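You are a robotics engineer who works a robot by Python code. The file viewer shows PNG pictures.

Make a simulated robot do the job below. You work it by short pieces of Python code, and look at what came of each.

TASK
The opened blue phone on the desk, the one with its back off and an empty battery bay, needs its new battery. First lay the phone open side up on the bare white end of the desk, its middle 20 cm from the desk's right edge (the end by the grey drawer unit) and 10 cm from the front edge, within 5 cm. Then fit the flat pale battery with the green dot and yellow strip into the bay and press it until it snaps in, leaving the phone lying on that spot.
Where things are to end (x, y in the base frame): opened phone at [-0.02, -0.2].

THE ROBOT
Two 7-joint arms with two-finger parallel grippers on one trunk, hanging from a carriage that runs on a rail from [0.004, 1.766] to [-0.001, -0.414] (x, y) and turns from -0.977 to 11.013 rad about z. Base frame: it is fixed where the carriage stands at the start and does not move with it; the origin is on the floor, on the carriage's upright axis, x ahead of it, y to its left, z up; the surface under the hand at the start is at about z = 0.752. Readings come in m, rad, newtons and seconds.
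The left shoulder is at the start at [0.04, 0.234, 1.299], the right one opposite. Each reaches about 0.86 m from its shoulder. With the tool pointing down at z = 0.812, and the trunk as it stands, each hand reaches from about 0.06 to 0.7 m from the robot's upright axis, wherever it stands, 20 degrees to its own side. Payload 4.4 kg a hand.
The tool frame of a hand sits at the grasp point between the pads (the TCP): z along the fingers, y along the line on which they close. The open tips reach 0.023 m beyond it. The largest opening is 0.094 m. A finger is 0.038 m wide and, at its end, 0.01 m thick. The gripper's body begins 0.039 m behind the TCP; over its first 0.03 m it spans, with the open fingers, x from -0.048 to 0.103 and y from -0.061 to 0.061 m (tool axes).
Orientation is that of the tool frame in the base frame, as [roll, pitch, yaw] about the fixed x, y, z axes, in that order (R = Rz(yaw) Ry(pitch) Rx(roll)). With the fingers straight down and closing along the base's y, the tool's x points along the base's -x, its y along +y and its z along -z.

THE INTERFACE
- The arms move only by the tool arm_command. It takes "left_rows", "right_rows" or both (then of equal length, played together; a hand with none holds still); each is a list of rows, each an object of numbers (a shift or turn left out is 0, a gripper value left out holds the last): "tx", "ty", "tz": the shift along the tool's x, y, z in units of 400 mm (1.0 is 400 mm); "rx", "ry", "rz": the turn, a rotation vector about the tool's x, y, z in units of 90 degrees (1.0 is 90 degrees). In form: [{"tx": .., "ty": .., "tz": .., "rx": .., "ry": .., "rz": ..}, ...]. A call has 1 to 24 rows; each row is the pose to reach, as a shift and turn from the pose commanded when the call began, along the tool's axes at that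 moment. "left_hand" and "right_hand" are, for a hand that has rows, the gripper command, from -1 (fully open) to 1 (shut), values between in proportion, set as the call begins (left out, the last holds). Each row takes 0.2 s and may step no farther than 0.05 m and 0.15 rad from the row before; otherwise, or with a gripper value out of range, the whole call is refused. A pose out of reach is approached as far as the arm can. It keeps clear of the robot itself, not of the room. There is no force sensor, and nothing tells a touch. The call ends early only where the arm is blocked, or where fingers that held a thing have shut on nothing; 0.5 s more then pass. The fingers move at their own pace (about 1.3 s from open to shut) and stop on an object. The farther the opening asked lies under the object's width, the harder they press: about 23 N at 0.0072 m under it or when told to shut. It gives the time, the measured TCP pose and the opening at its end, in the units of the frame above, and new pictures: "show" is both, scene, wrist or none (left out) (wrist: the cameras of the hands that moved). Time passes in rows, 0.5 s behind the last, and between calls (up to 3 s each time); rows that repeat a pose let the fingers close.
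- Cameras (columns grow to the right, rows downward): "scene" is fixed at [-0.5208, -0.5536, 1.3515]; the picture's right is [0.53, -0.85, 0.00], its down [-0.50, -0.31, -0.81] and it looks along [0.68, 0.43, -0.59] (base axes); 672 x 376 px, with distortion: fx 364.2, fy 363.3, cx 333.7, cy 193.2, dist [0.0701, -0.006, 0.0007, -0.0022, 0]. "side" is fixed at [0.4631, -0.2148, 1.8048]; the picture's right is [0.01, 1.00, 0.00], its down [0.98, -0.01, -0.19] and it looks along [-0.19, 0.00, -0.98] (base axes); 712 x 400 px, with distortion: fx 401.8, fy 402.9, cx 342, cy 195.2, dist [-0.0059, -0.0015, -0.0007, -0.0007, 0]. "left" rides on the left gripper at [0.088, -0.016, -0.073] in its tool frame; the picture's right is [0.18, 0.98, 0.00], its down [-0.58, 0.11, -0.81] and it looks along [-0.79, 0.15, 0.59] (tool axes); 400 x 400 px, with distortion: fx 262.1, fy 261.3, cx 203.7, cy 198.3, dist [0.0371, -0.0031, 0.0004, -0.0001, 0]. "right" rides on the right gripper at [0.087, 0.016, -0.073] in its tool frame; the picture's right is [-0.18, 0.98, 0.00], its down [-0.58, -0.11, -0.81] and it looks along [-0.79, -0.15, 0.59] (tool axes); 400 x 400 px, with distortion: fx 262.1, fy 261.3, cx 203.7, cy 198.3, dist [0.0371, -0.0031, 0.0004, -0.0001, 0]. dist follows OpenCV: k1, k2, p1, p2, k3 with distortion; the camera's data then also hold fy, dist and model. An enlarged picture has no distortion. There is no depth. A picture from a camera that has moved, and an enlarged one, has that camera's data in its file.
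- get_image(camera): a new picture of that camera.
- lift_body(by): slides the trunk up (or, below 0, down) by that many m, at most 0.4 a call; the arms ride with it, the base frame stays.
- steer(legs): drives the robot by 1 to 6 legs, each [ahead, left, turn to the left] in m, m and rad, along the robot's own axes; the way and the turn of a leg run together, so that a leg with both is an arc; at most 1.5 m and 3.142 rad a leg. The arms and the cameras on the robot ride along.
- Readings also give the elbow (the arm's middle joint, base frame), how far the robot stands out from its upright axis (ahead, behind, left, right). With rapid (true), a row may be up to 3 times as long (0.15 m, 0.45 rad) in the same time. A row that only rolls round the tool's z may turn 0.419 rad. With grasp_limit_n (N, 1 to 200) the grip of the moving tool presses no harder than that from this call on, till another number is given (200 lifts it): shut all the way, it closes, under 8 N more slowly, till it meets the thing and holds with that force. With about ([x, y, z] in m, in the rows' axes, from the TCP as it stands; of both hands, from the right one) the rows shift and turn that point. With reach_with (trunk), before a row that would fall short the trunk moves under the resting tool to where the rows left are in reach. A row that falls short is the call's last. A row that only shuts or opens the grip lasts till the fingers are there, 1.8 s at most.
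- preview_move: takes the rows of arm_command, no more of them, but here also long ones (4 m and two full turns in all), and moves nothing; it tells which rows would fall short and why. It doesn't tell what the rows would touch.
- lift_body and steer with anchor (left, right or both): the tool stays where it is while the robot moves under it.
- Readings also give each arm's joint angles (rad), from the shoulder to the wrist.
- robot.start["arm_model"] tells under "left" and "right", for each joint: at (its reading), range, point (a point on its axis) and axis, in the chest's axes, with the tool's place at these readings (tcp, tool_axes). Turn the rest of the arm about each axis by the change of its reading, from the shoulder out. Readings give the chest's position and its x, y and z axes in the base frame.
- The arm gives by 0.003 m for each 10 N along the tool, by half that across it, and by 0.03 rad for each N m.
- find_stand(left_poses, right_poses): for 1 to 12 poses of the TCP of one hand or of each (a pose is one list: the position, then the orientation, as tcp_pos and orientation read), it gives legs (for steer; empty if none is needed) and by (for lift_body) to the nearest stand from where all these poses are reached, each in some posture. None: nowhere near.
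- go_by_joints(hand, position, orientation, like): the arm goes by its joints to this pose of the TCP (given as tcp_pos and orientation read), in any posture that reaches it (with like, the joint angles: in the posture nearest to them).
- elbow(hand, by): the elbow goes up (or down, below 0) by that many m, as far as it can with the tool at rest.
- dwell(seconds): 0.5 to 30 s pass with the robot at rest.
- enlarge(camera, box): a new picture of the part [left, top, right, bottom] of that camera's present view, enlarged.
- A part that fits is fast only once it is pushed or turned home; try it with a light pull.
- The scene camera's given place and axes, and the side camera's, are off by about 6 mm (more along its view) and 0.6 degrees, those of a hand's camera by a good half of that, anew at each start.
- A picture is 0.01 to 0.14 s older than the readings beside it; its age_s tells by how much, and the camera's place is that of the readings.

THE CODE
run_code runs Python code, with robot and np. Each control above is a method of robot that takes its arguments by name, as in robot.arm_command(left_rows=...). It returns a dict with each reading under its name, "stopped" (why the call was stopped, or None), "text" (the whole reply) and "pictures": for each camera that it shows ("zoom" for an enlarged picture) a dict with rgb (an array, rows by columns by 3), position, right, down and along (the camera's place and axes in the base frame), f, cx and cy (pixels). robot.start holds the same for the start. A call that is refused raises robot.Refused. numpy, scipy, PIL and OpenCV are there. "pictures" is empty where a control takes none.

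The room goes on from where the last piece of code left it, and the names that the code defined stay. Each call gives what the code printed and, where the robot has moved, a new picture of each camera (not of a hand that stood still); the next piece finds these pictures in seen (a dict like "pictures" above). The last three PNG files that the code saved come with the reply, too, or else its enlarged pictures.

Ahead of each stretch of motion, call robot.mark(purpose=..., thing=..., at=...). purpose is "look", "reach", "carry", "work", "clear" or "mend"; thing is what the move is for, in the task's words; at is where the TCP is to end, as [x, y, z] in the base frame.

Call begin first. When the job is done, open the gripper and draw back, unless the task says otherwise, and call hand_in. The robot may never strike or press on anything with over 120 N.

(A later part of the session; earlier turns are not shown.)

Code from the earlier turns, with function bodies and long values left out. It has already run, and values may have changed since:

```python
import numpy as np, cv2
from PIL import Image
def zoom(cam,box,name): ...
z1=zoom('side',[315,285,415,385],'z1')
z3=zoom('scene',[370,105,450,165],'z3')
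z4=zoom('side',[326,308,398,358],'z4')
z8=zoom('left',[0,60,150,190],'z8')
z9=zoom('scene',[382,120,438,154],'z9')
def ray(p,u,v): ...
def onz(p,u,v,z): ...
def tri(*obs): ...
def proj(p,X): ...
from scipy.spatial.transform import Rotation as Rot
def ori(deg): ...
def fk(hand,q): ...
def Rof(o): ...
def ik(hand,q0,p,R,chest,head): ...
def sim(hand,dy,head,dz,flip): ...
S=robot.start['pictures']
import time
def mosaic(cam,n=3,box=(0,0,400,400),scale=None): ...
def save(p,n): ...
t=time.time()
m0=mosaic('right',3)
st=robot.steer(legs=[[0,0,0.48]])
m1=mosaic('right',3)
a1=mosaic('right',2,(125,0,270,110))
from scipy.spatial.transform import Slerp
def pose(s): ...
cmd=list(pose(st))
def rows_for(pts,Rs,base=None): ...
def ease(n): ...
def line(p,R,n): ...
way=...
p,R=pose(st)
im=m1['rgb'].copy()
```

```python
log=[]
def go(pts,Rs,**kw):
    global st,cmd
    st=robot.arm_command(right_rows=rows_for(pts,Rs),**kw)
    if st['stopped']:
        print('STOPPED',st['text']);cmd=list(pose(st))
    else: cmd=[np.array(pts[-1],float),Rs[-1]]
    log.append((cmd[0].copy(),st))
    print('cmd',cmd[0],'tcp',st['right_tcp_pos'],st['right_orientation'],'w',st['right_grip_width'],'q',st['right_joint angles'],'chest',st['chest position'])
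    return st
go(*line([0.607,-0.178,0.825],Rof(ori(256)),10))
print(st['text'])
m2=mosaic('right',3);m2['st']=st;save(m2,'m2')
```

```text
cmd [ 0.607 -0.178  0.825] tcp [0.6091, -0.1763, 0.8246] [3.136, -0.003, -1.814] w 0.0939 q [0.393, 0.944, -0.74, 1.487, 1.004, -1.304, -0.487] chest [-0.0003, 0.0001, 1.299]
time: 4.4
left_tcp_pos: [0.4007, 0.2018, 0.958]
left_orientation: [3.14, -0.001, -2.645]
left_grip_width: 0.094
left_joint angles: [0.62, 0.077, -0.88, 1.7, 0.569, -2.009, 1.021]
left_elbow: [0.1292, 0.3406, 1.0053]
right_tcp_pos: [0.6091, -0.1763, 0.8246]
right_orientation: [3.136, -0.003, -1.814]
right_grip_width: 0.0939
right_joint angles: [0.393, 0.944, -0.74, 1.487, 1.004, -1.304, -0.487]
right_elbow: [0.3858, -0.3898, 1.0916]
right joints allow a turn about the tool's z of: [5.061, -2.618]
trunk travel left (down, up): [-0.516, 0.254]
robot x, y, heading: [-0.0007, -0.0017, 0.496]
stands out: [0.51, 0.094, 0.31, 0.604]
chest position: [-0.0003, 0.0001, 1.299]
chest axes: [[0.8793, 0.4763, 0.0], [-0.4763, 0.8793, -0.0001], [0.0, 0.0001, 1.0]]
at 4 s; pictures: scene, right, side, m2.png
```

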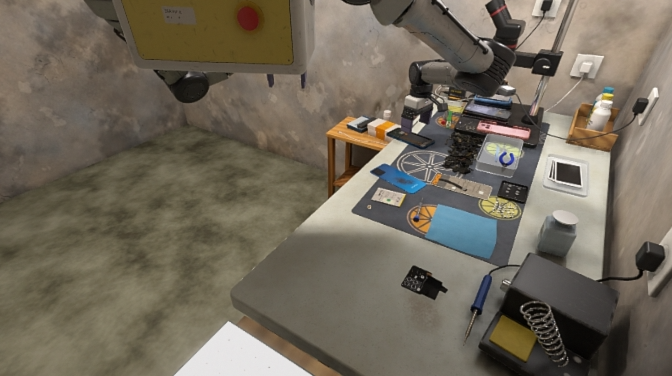

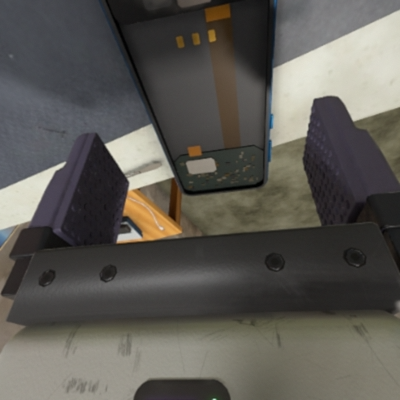

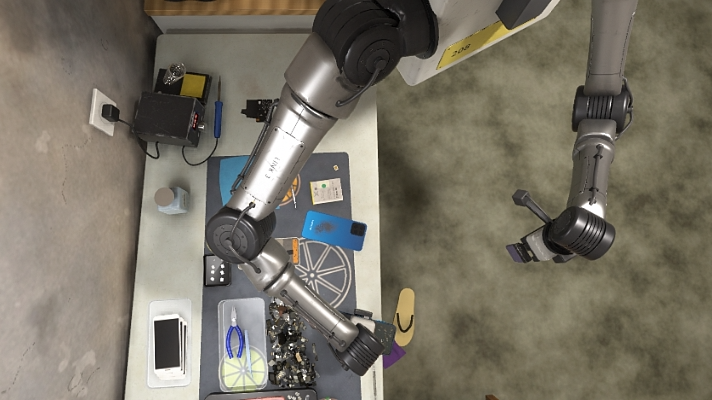

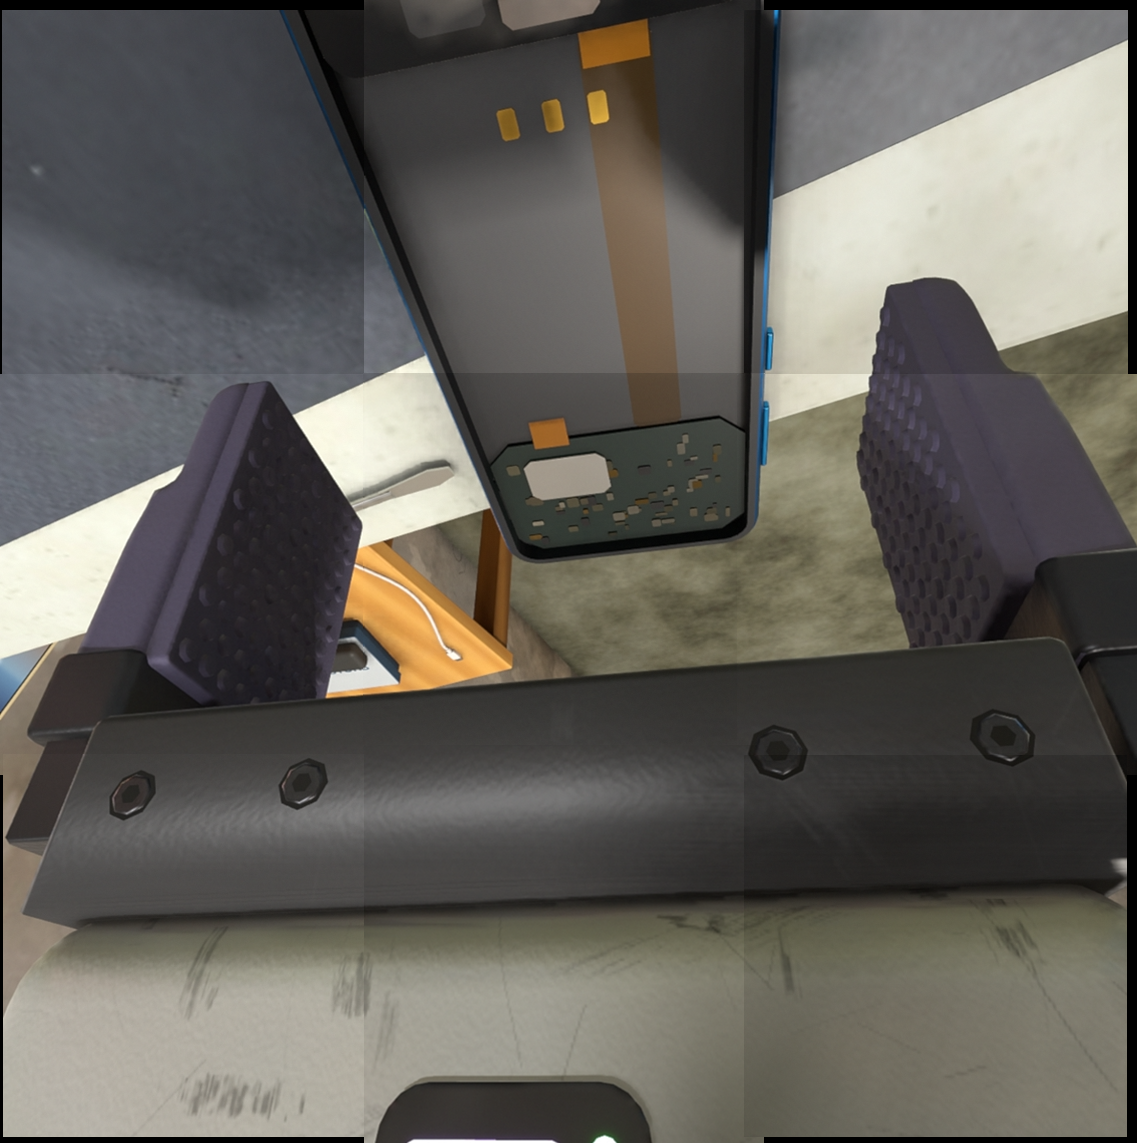

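```python
for a,b,c in [((1023,291.5),(243.5,76.5),(598,107)),((1015,304.5),(228,110),(553,116)),((1007.5,317),(213.5,142),(508,125))]:
    print(tri((a1,*b),(m2,*c)),tri((m0,*a),(a1,*b),(m2,*c)))
print('orange',tri((a1,456.5,336.5),(m2,549,434)))
print('shield',tri((a1,509.5,363),(m2,567.5,476.5)))
print('mat dot',tri((a1,58,423),(m2,37,170)))
print('scratch',tri((a1,216,521),(m2,176,383)))
print('tool tip',tri((a1,428,439),(m2,452,469)))
p,R=pose(st)
print(R.T@(m2['position']-p),R.T@m2['right'],R.T@m2['down'],R.T@m2['along'])
def rect(pic,c,yaw,z,hw=0.06,hl=0.1,res=0.0002,grid=True):
    # top view: image down = -dir(yaw) ; image right = tool y
    ex=np.array([np.cos(np.radians(yaw)),np.sin(np.radians(yaw)),0]);ey=np.array([ex[1],-ex[0],0])
    us=np.arange(-hw,hw,res);vs=np.arange(hl,-hl,-res)
    X=np.array([c[0],c[1],z])+us[None,:,None]*ey+vs[:,None,None]*ex-pic['position']
    zz=X@pic['along'];mx=pic['cx']+pic['f']*(X@pic['right'])/zz;my=pic['cy']+pic['f']*(X@pic['down'])/zz
    im=cv2.remap(pic['rgb'],mx.astype('f4'),my.astype('f4'),cv2.INTER_CUBIC)
    im=(255*(im/255.)**0.7).astype('u1')
    if grid:
        for a in np.arange(-0.2,0.2,0.01):
            for b in np.arange(-0.2,0.2,0.01):
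                cv2.drawMarker(im,(int(round((a+hw)/res)),int(round((hl-b)/res))),(255,0,0) if min(abs(a),abs(b))<1e-6 else (0,255,0),cv2.MARKER_CROSS,4,1)
    return im
Image.fromarray(rect(m2,p,256,0.761)).save('r2.png')
s2=zoom('scene',[380,100,445,155],'s2')
```

```text
(array([ 0.5923, -0.2014,  0.752 ]), [np.float64(0.0003088997160337674), np.float64(0.0003088997160337607)]) (array([ 0.5923, -0.202 ,  0.7537]), [np.float64(0.001002085349211316), np.float64(0.0009640751386321598), np.float64(0.0001717363291121501)])
(array([ 0.6001, -0.2035,  0.7523]), [np.float64(0.0003241357766363247), np.float64(0.0003241357766362918)]) (array([ 0.6   , -0.2041,  0.7538]), [np.float64(0.0010027417122401348), np.float64(0.0009257511828009642), np.float64(0.00021353298271602634)])
(array([ 0.608 , -0.2054,  0.7521]), [np.float64(0.0004180583837049651), np.float64(0.0004180583837048578)]) (array([ 0.6078, -0.206 ,  0.7538]), [np.float64(0.0009518676800426827), np.float64(0.0009724485516303908), np.float64(0.00022121185550303554)])
orange (array([ 0.6345, -0.1344,  0.7513]), [np.float64(0.000518624794977545), np.float64(0.00051862479497755)])
shield (array([ 0.6367, -0.1183,  0.7517]), [np.float64(0.0005334725531358732), np.float64(0.0005334725531356108)])
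mat dot (array([ 0.6928, -0.2345,  0.7505]), [np.float64(0.0006176340375530461), np.float64(0.0006176340375529005)])
scratch (array([ 0.7112, -0.1856,  0.7486]), [np.float64(0.0007563163937279287), np.float64(0.0007563163937279334)])
tool tip (array([ 0.6655, -0.1323,  0.7495]), [np.float64(0.0004679200474292504), np.float64(0.00046792004742955137)])
[ 0.0865  0.0164 -0.0713] [-0.184   0.9829 -0.0005] [-0.5805 -0.1092 -0.807 ] [-0.7932 -0.1482  0.5906]
{'position': array([-0.5208, -0.5536,  1.3515]), 'right': array([ 0.5326, -0.8464,  0.    ]), 'down': array([-0.4985, -0.3137, -0.8082]), 'along': array([ 0.684 ,  0.4305, -0.5889]), 'f': 2506.2, 'cx': -203.8, 'cy': 639.8, 'age_s': 0.02, 'rgb': (378, 672, 3)}
at 4 s; pictures: r2.png, s2.png
```

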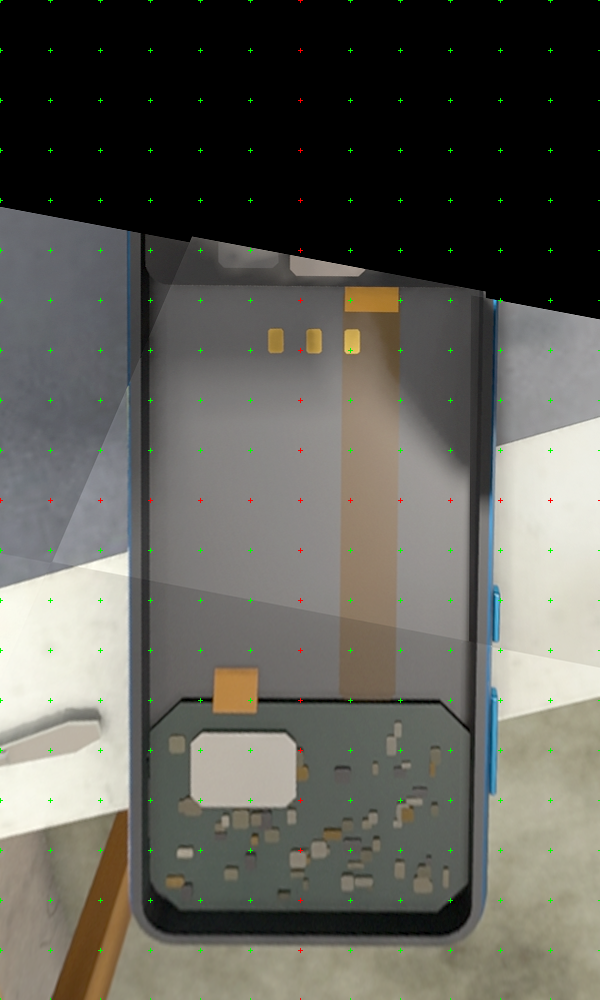

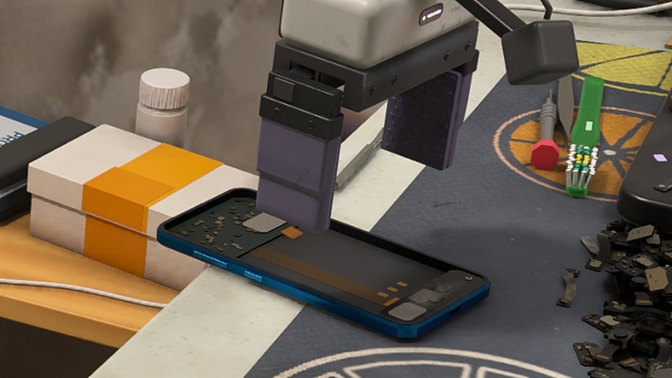

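```python
cmd[0]=cmd[0]+[0.0015,0.0012,-0.0003]
go(*line([0.606,-0.1778,0.7765],Rof(ori(255.8)),5))
m3=mosaic('right',3);m3['st']=st
go([cmd[0]],[cmd[1]],right_hand=1)
m4=mosaic('right',3);m4['st']=st;save(m4,'m4')
s3=zoom('scene',[380,105,445,155],'s3')
```

```text
cmd [ 0.606  -0.1778  0.7765] tcp [0.6048, -0.179, 0.7754] [3.138, -0.001, -1.816] w 0.0939 q [0.374, 0.874, -0.763, 1.358, 0.965, -1.216, -0.536] chest [-0.0003, 0.0002, 1.299]
cmd [ 0.606  -0.1778  0.7765] tcp [0.6048, -0.179, 0.7753] [3.138, -0.001, -1.816] w 0.0754 q [0.374, 0.874, -0.763, 1.358, 0.965, -1.216, -0.538] chest [-0.0003, 0.0002, 1.2989]
{'position': array([-0.5208, -0.5536,  1.3515]), 'right': array([ 0.5326, -0.8464,  0.    ]), 'down': array([-0.4985, -0.3137, -0.8082]), 'along': array([ 0.684 ,  0.4305, -0.5889]), 'f': 2754.0, 'cx': -257.1, 'cy': 665.7, 'age_s': 0.023, 'rgb': (378, 672, 3)}
at 7 s; pictures: scene, right, side, m4.png, s3.png
```

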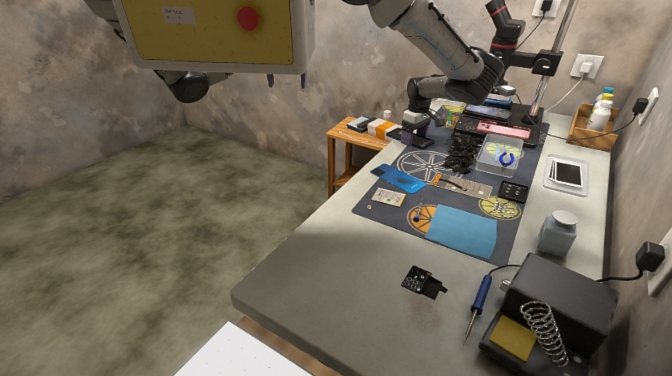

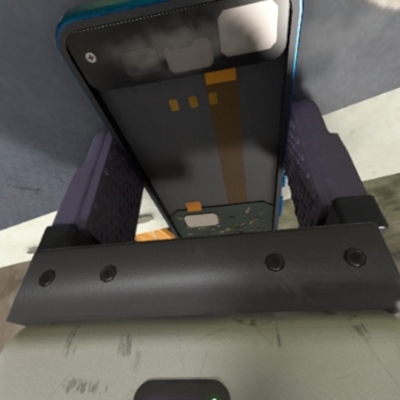

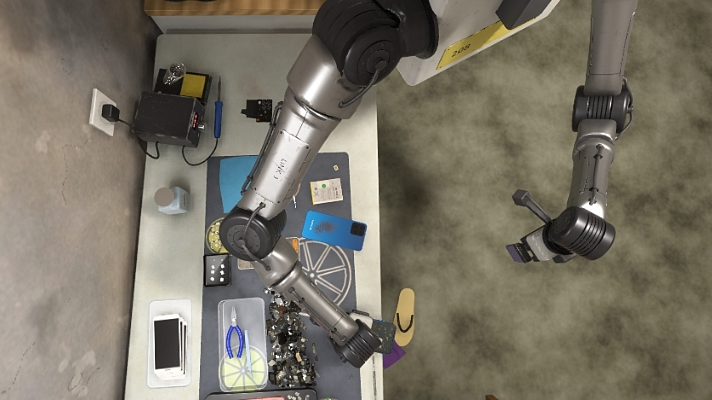

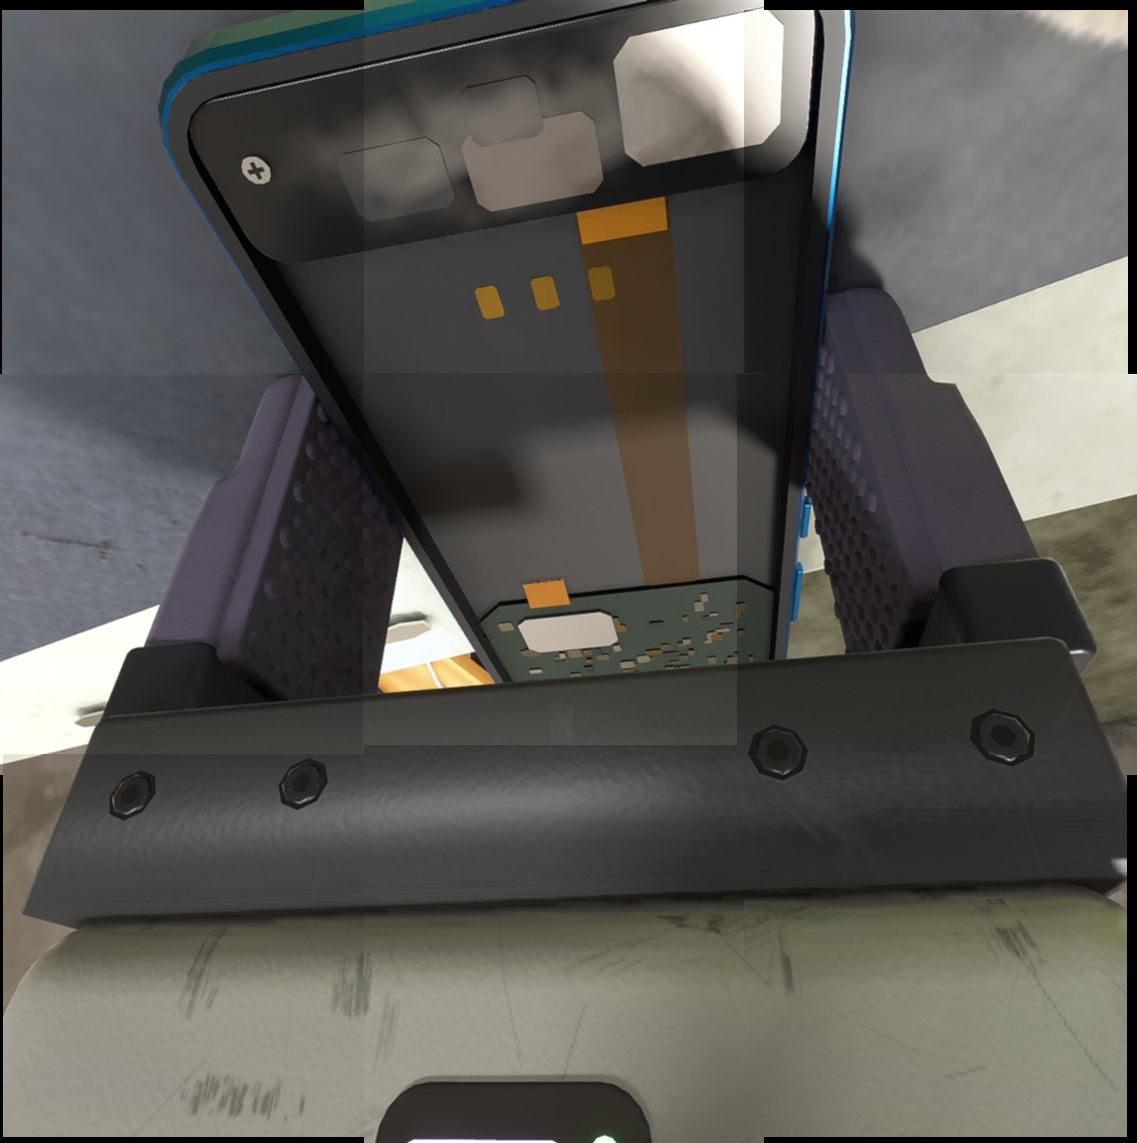

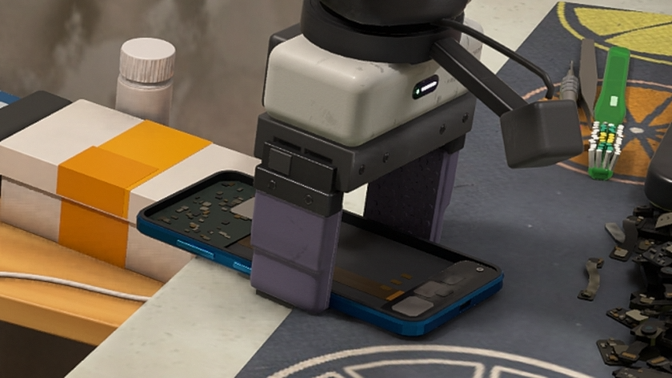

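```python
from scipy.interpolate import BSpline
def curve(ctrl,R,n,k=2,rs=(0.1,0.9)):
    C=np.array([cmd[0]]+[np.array(c,float) for c in ctrl]);m=len(C)
    t=np.r_[[0]*k,np.linspace(0,1,m-k+1),[1]*k];D=BSpline(t,C,k)(np.linspace(0,1,600))
    L=np.r_[0,np.cumsum(np.linalg.norm(np.diff(D,axis=0),axis=1))]
    v=np.minimum(1,np.minimum(np.arange(n)+0.8,n-np.arange(n)-0.3)/4);s=np.cumsum(v)/v.sum()
    pts=[np.array([np.interp(x*L[-1],L,D[:,i]) for i in range(3)]) for x in s]
    sl=Slerp([0,1],Rot.from_matrix([cmd[1],R]))
    return pts,[sl(np.clip((x-rs[0])/(rs[1]-rs[0]),0,1)).as_matrix() for x in s]
pts,Rs=curve([[0.606,-0.1778,0.83],[0.50,-0.185,0.83],[0.09,-0.215,0.83],[-0.018,-0.221,0.83],[-0.018,-0.221,0.787]],Rof(ori(270)),22)
print(np.array(pts))
pv=robot.preview_move(right_rows=rows_for(pts,Rs))['text'];print(pv)
if 'every row' in pv:
    robot.mark(purpose='carry',thing='opened blue phone',at=[-0.018,-0.221,0.775])
    go(pts,Rs)
    m5=mosaic('right',3);m5['st']=st;save(m5,'m5')
    s4=zoom('scene',[270,210,400,300],'s4')
```

```text
[[ 0.6057 -0.1778  0.7839]
 [ 0.6026 -0.178   0.8002]
 [ 0.5878 -0.179   0.8208]
 [ 0.5545 -0.1813  0.83  ]
 [ 0.5176 -0.1839  0.83  ]
 [ 0.4808 -0.1865  0.83  ]
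 [ 0.4439 -0.1892  0.83  ]
 [ 0.407  -0.1918  0.83  ]
 [ 0.3702 -0.1945  0.83  ]
 [ 0.3333 -0.1972  0.83  ]
 [ 0.2964 -0.1999  0.83  ]
 [ 0.2596 -0.2026  0.83  ]
 [ 0.2227 -0.2053  0.83  ]
 [ 0.1858 -0.2079  0.83  ]
 [ 0.149  -0.2105  0.83  ]
 [ 0.1121 -0.2131  0.83  ]
 [ 0.0752 -0.2156  0.83  ]
 [ 0.0383 -0.2179  0.83  ]
 [ 0.0048 -0.2197  0.8247]
 [-0.0134 -0.2207  0.8085]
 [-0.0177 -0.221   0.7935]
 [-0.018  -0.221   0.787 ]]
every row is in reach
cmd [-0.018 -0.221  0.787] tcp [-0.0196, -0.2232, 0.7869] [3.139, 0.0, -1.566] w 0.0754 q [-0.712, 0.813, -1.236, 2.154, -0.478, -1.237, 0.407] chest [-0.0003, 0.0002, 1.2986]
{'position': array([-0.5208, -0.5536,  1.3515]), 'right': array([ 0.5326, -0.8464,  0.    ]), 'down': array([-0.4985, -0.3137, -0.8082]), 'along': array([ 0.684 ,  0.4305, -0.5889]), 'f': 1535.0, 'cx': 330.1, 'cy': -70.7, 'age_s': 0.035, 'rgb': (378, 672, 3)}
at 12 s; pictures: scene, right, side, m5.png, s4.png
```

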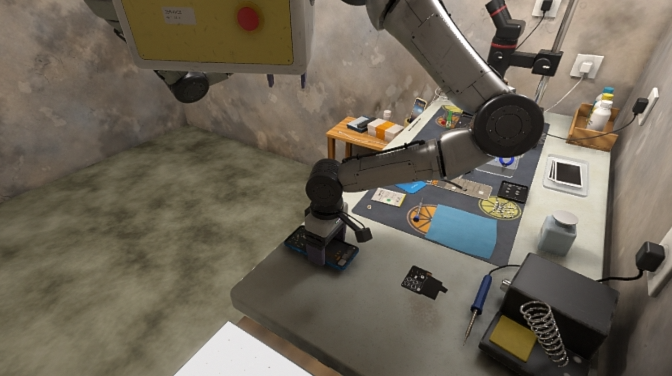

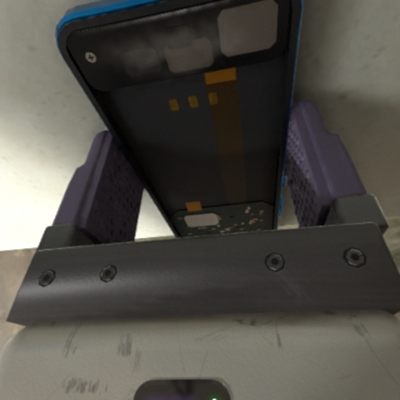

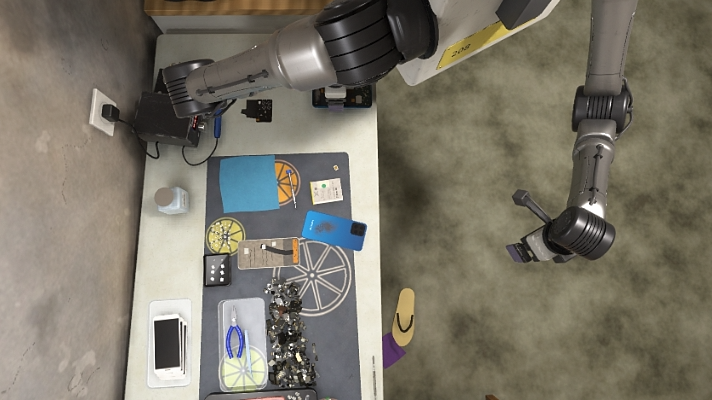

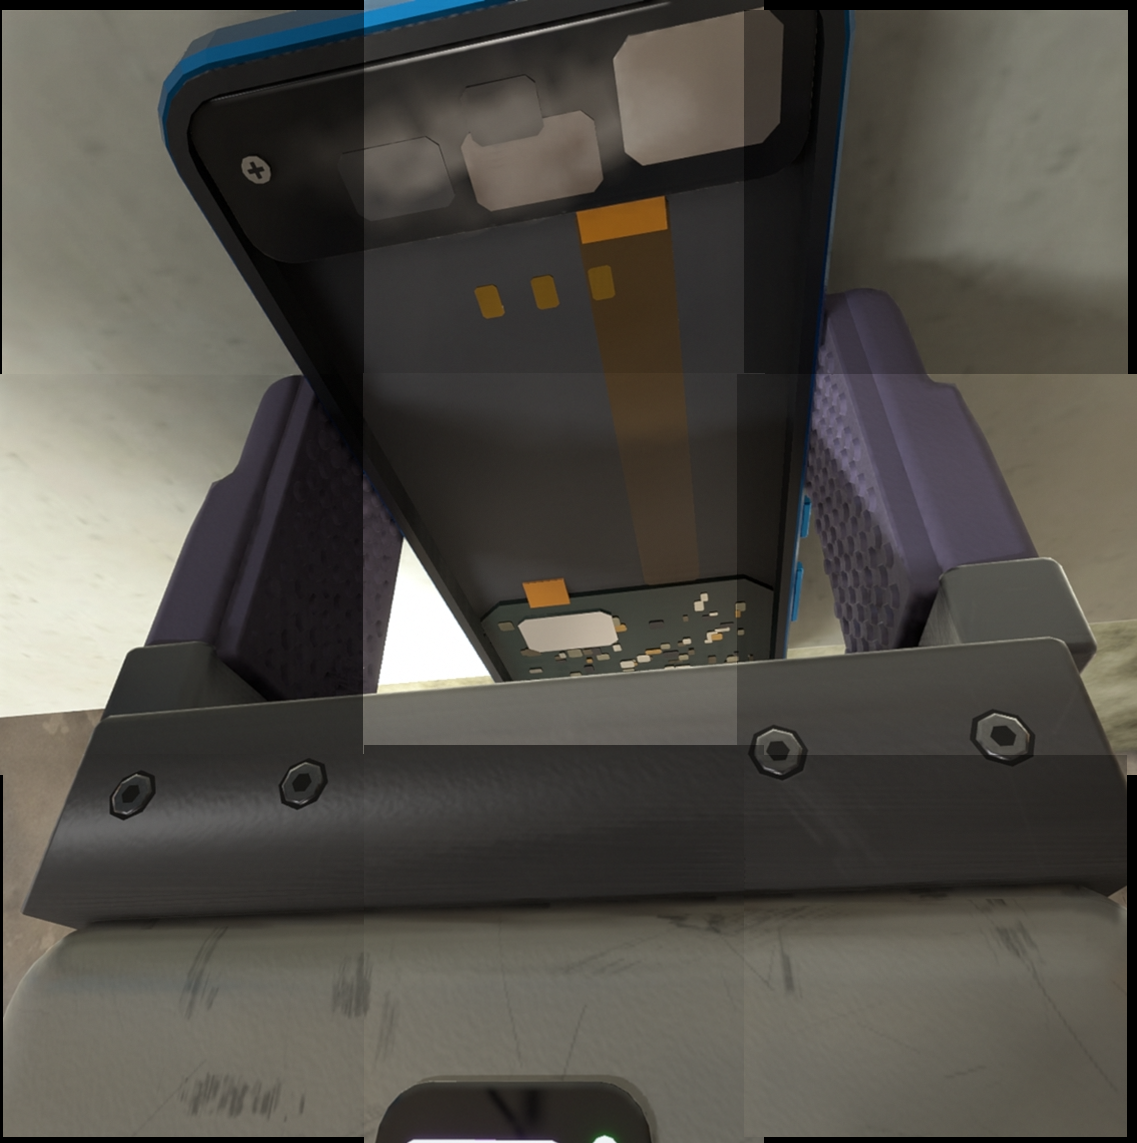

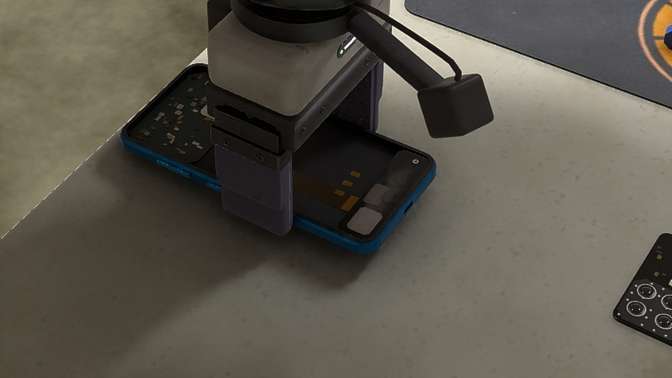

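```python
go(*line([-0.018,-0.221,0.775],cmd[1],3))
m6=mosaic('right',3);m6['st']=st;save(m6,'m6')
def bright(p,n,g=0.6): Image.fromarray((255*(p['rgb']/255.)**g).astype('u1')).save(n+'.png')
s5=robot.enlarge(camera='scene',box=[280,228,365,276])['pictures']['zoom'];bright(s5,'s5')
s6=robot.enlarge(camera='side',box=[305,80,385,120])['pictures']['zoom'];bright(s6,'s6')
```

```text
cmd [-0.018 -0.221  0.775] tcp [-0.021, -0.2223, 0.775] [3.137, 0.003, -1.568] w 0.0754 q [-0.7, 0.799, -1.232, 2.122, -0.468, -1.213, 0.407] chest [-0.0003, 0.0003, 1.2986]
at 13 s; pictures: scene, right, side, m6.png, s5.png, s6.png
```

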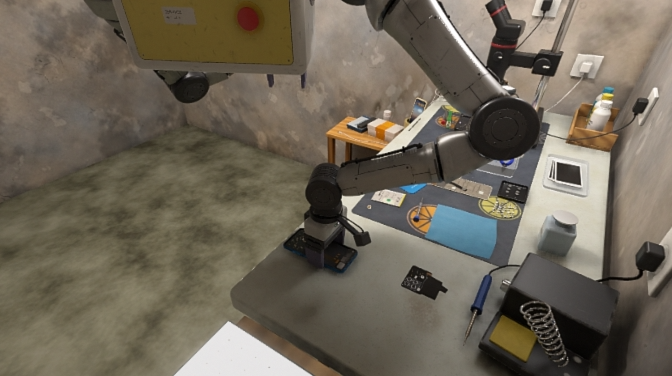

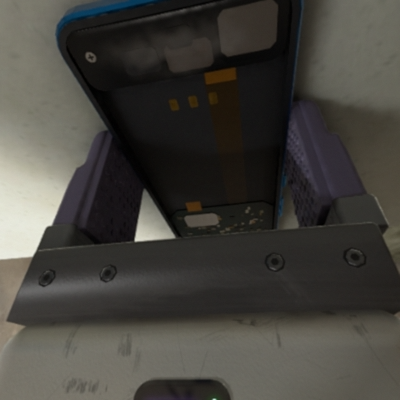

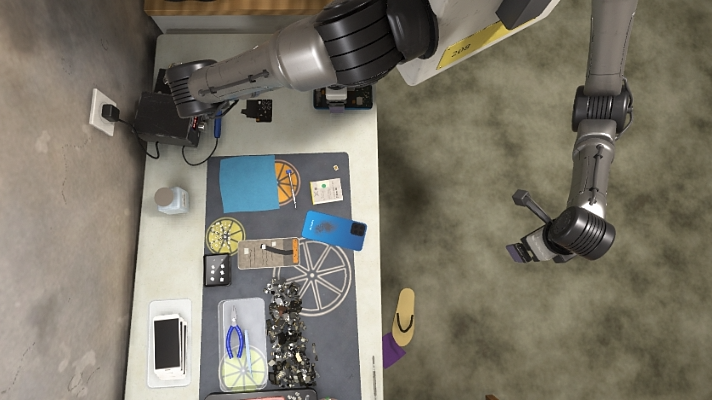

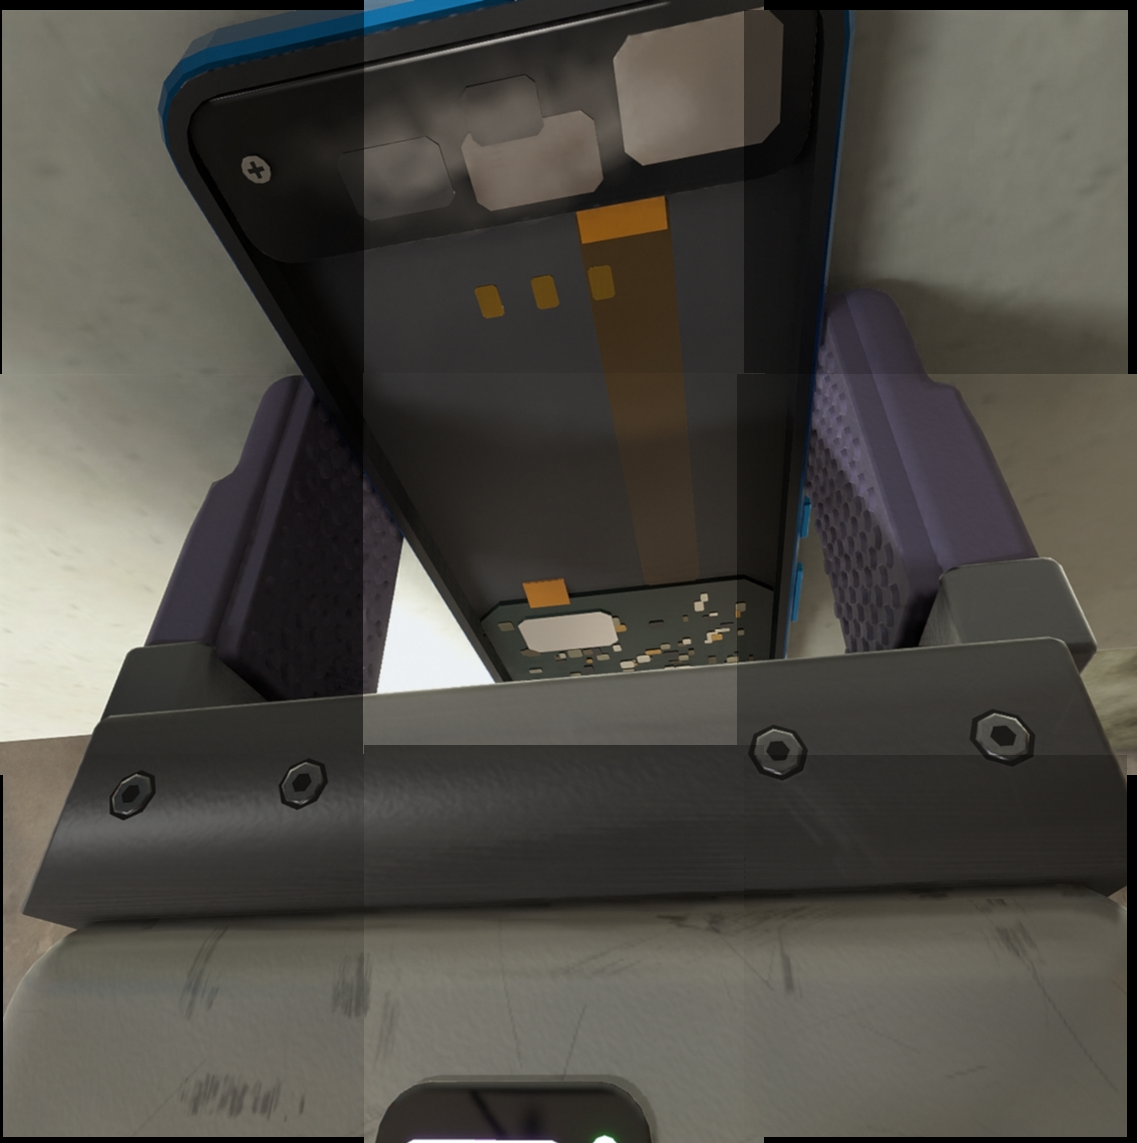

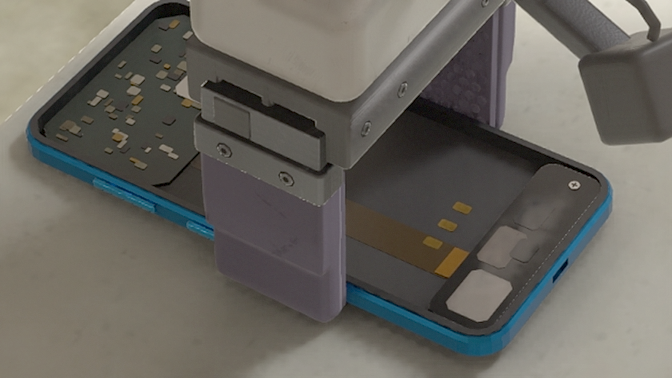

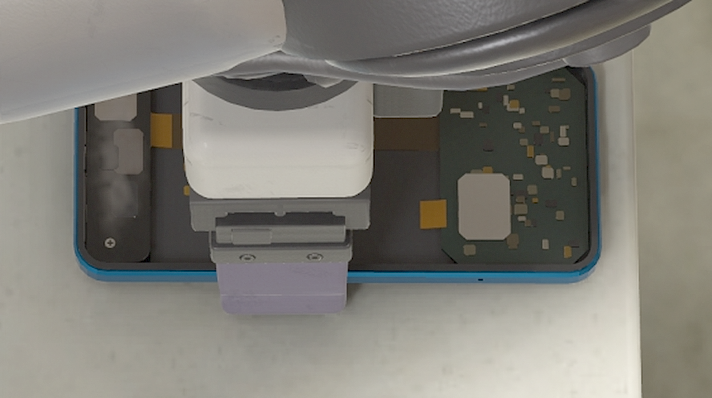

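```python
print('screw now',tri((s5,574,185),(s6,110,243)))
print('screw before',tri((z4,113,234),(z9,576,228)))
print('scratch before',tri((z1,292,363),(z9,524,106)), 'dot',tri((z1,226,328),(z3,604,170)))
d1=robot.enlarge(camera='scene',box=[340,195,460,300])['pictures']['zoom'];bright(d1,'d1',0.8)
d2=robot.enlarge(camera='side',box=[230,90,390,175])['pictures']['zoom'];bright(d2,'d2',0.8)
# desk edge from m5, m6
for z in (0.746,0.748,0.75,0.752):
    print(z,onz(m5,50,713.5,z),onz(m6,50,738.5,z),onz(m2,1000,351,z),onz(m2,420,534,z),onz(m4,1080,507,z),onz(a1,655,80,z),onz(a1,450,585,z))
a=np.hstack([rect(m3,cmd[0]*0+m3['st']['right_tcp_pos'],255.8,0.752),rect(m4,m4['st']['right_tcp_pos'],255.8,0.752)])
Image.fromarray(a).save('r3.png')
```

```text
screw now (array([ 0.0079, -0.2763,  0.7519]), [np.float64(0.0033272062687927768), np.float64(0.0033272062687927017)])
screw before (array([ 0.6253, -0.2396,  0.7501]), [np.float64(0.0032009849793245876), np.float64(0.0032009849793244592)])
scratch before (array([ 0.7181, -0.1932,  0.7414]), [np.float64(0.006999399317292408), np.float64(0.006999399317292417)]) dot (array([ 0.7015, -0.2616,  0.7582]), [np.float64(0.021706308618468707), np.float64(0.021706308618468742)])
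0.746 [ 0.1839 -0.1106  0.746 ] [ 0.177  -0.1093  0.746 ] [ 0.5262 -0.1083  0.746 ] [ 0.6931 -0.1085  0.746 ] [ 0.524  -0.1094  0.746 ] [ 0.5649 -0.1086  0.746 ] [ 0.7118 -0.1094  0.746 ]
0.748 [ 0.18   -0.1141  0.748 ] [ 0.1729 -0.1132  0.748 ] [ 0.5269 -0.1103  0.748 ] [ 0.6915 -0.1104  0.748 ] [ 0.5249 -0.1124  0.748 ] [ 0.5644 -0.1091  0.748 ] [ 0.7104 -0.1099  0.748 ]
0.75 [ 0.1762 -0.1177  0.75  ] [ 0.1687 -0.117   0.75  ] [ 0.5275 -0.1123  0.75  ] [ 0.6899 -0.1124  0.75  ] [ 0.5258 -0.1153  0.75  ] [ 0.5638 -0.1096  0.75  ] [ 0.7091 -0.1104  0.75  ]
0.752 [ 0.1723 -0.1212  0.752 ] [ 0.1646 -0.1209  0.752 ] [ 0.5281 -0.1142  0.752 ] [ 0.6883 -0.1144  0.752 ] [ 0.5268 -0.1183  0.752 ] [ 0.5633 -0.1101  0.752 ] [ 0.7077 -0.1109  0.752 ]
at 13 s; pictures: d1.png, d2.png, r3.png
```

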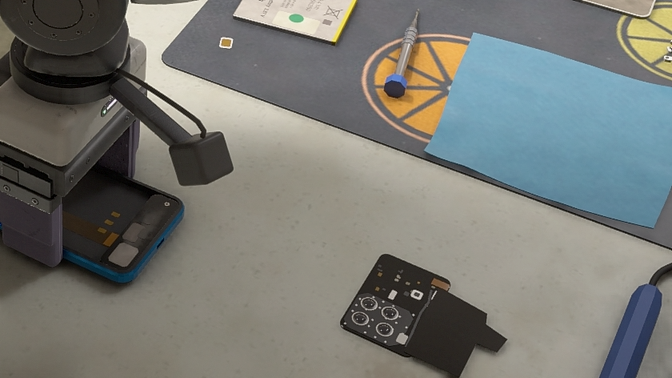

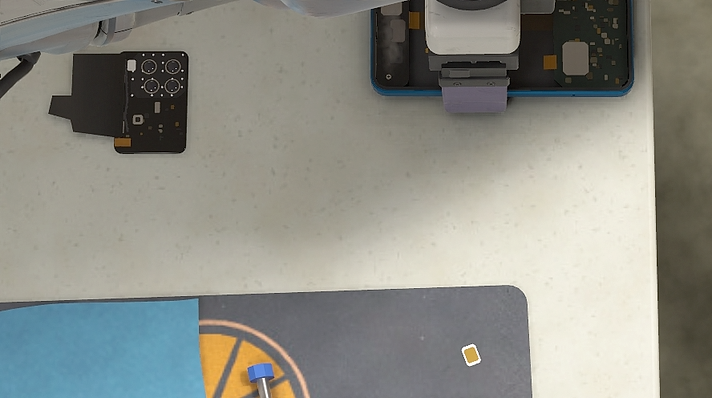

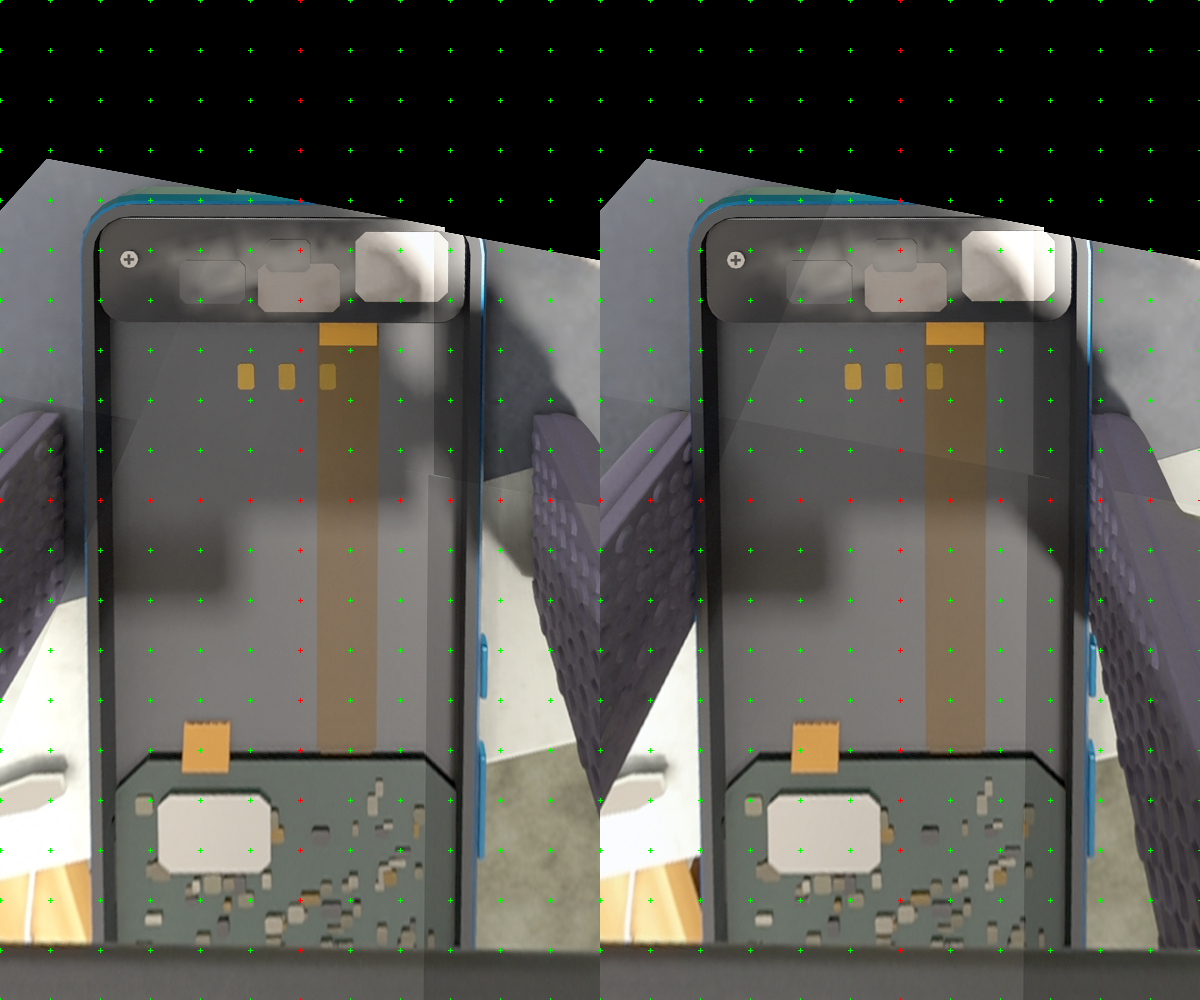

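```python
def top(pic,c,z,h=0.03,res=0.0003):
    g=np.arange(-h,h,res);X=np.stack(np.broadcast_arrays(c[0]+g[:,None],c[1]+g[None,:],z),-1)-pic['position']
    zz=X@pic['along'];mx=pic['cx']+pic['f']*(X@pic['right'])/zz;my=pic['cy']+pic['f']*(X@pic['down'])/zz
    im=cv2.remap(pic['rgb'].astype('f4').mean(2),mx.astype('f4'),my.astype('f4'),cv2.INTER_LINEAR)
    im=np.log(im+10);return cv2.GaussianBlur(im,(0,0),1.5)-cv2.GaussianBlur(im,(0,0),8)
def zat(cam,X,w=28):
    u=proj(S[cam],X);return robot.enlarge(camera=cam,box=[int(u[0]-w),int(u[1]-w*.75),int(u[0]+w),int(min(399,u[1]+w*.75))])['pictures']['zoom']
def match(A,B,c,z,h=0.018,sr=0.012,res=0.0003):
    a=top(A,c,z,h,res);b=top(B,c,z,h+sr,res);r=cv2.matchTemplate(b,a,cv2.TM_CCOEFF_NORMED)
    i,j=np.unravel_index(r.argmax(),r.shape);d=np.array([i*res-sr,j*res-sr,0]);X=np.array([c[0],c[1],z])
    t=tri((A,*proj(A,X)),(B,*proj(B,X+d)));return t[0],round(float(t[1][0]),4),round(float(r.max()),2)
for c in [(0.0,-0.34),(0.03,-0.36),(0.1,-0.36),(-0.03,-0.33),(0.25,-0.15),(0.5,-0.15),(0.6,-0.145),(0.6,-0.22),(0.5,-0.25),(0.2,-0.35),(0.19,-0.27),(0.27,-0.36)]:
    X=[c[0],c[1],0.742];print(c,match(zat('side',X),zat('scene',X),c,0.742))
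```

```text
(0.0, -0.34) (array([-0.0022, -0.3374,  0.7398]), 0.0032, 0.95)
(0.03, -0.36) (array([ 0.028 , -0.3575,  0.7397]), 0.003, 0.96)
(0.1, -0.36) (array([ 0.0983, -0.3575,  0.7399]), 0.003, 0.91)
(-0.03, -0.33) (array([-0.0324, -0.3273,  0.7395]), 0.0033, 0.18)
(0.25, -0.15) (array([ 0.2504, -0.1532,  0.7368]), 0.0038, 0.16)
(0.5, -0.15) (array([ 0.5021, -0.1561,  0.7433]), 0.0064, 0.12)
(0.6, -0.145) (array([ 0.5995, -0.1418,  0.738 ]), 0.0031, 0.93)
(0.6, -0.22) (array([ 0.6008, -0.2234,  0.7442]), 0.0036, 0.14)
(0.5, -0.25) (array([ 0.5015, -0.2545,  0.7378]), 0.0045, 0.13)
(0.2, -0.35) (array([ 0.199 , -0.3471,  0.742 ]), 0.0031, 0.51)
(0.19, -0.27) (array([ 0.1889, -0.2672,  0.742 ]), 0.0031, 0.95)
(0.27, -0.36) (array([ 0.2691, -0.3572,  0.7418]), 0.003, 0.88)
at 13 s; pictures: 149_zoom.png, 150_zoom.png, 151_zoom.png
```

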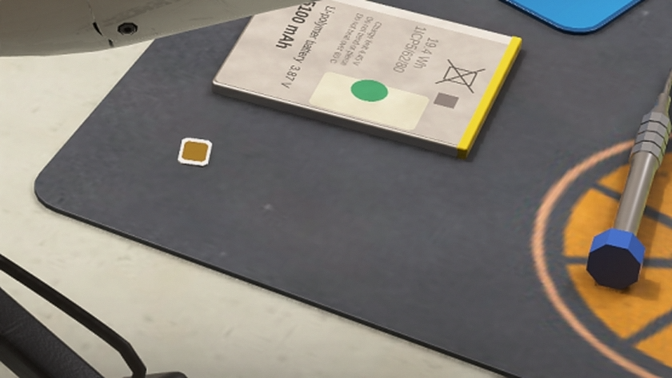

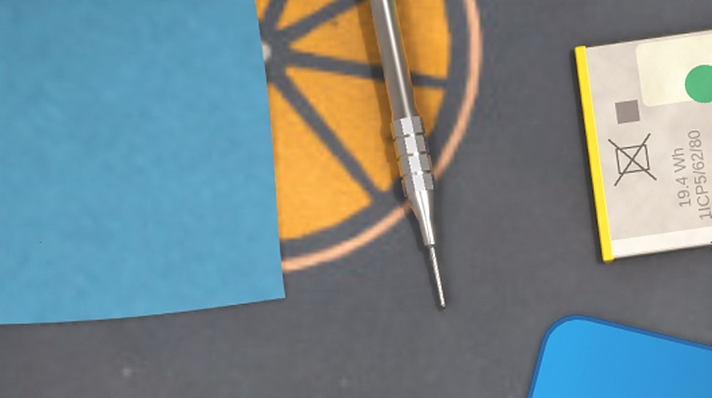

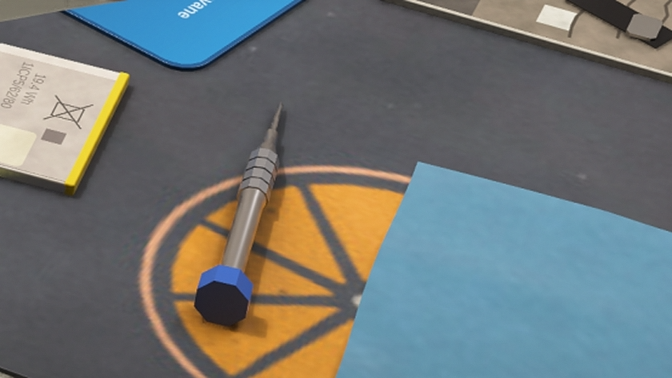

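```python
go(*line([-0.018,-0.221,0.773],cmd[1],1))
m7=mosaic('right',3);m7['st']=st
s7=robot.enlarge(camera='scene',box=[280,228,365,276])['pictures']['zoom']
t7=robot.enlarge(camera='side',box=[305,80,385,120])['pictures']['zoom']
robot.mark(purpose='clear',thing='opened blue phone',at=[-0.018,-0.221,0.815])
go([cmd[0]],[cmd[1]],right_hand=-1)
m8=mosaic('right',3);m8['st']=st;bright(m8,'m8',0.7)
s8=robot.enlarge(camera='scene',box=[280,228,365,276])['pictures']['zoom']
t8=robot.enlarge(camera='side',box=[305,80,385,120])['pictures']['zoom']
bright({'rgb':np.vstack([s7['rgb'],s8['rgb']])},'s8');bright({'rgb':np.vstack([t7['rgb'],t8['rgb']])},'t8')
```

```text
cmd [-0.018 -0.221  0.773] tcp [-0.0202, -0.2217, 0.7756] [3.131, 0.013, -1.567] w 0.0754 q [-0.7, 0.803, -1.232, 2.119, -0.466, -1.201, 0.41] chest [-0.0003, 0.0002, 1.2986]
cmd [-0.018 -0.221  0.773] tcp [-0.0184, -0.2223, 0.7729] [3.141, -0.003, -1.568] w 0.094 q [-0.698, 0.796, -1.229, 2.114, -0.468, -1.216, 0.407] chest [-0.0002, 0.0002, 1.2985]
at 14 s; pictures: scene, right, side, m8.png, s8.png, t8.png
```

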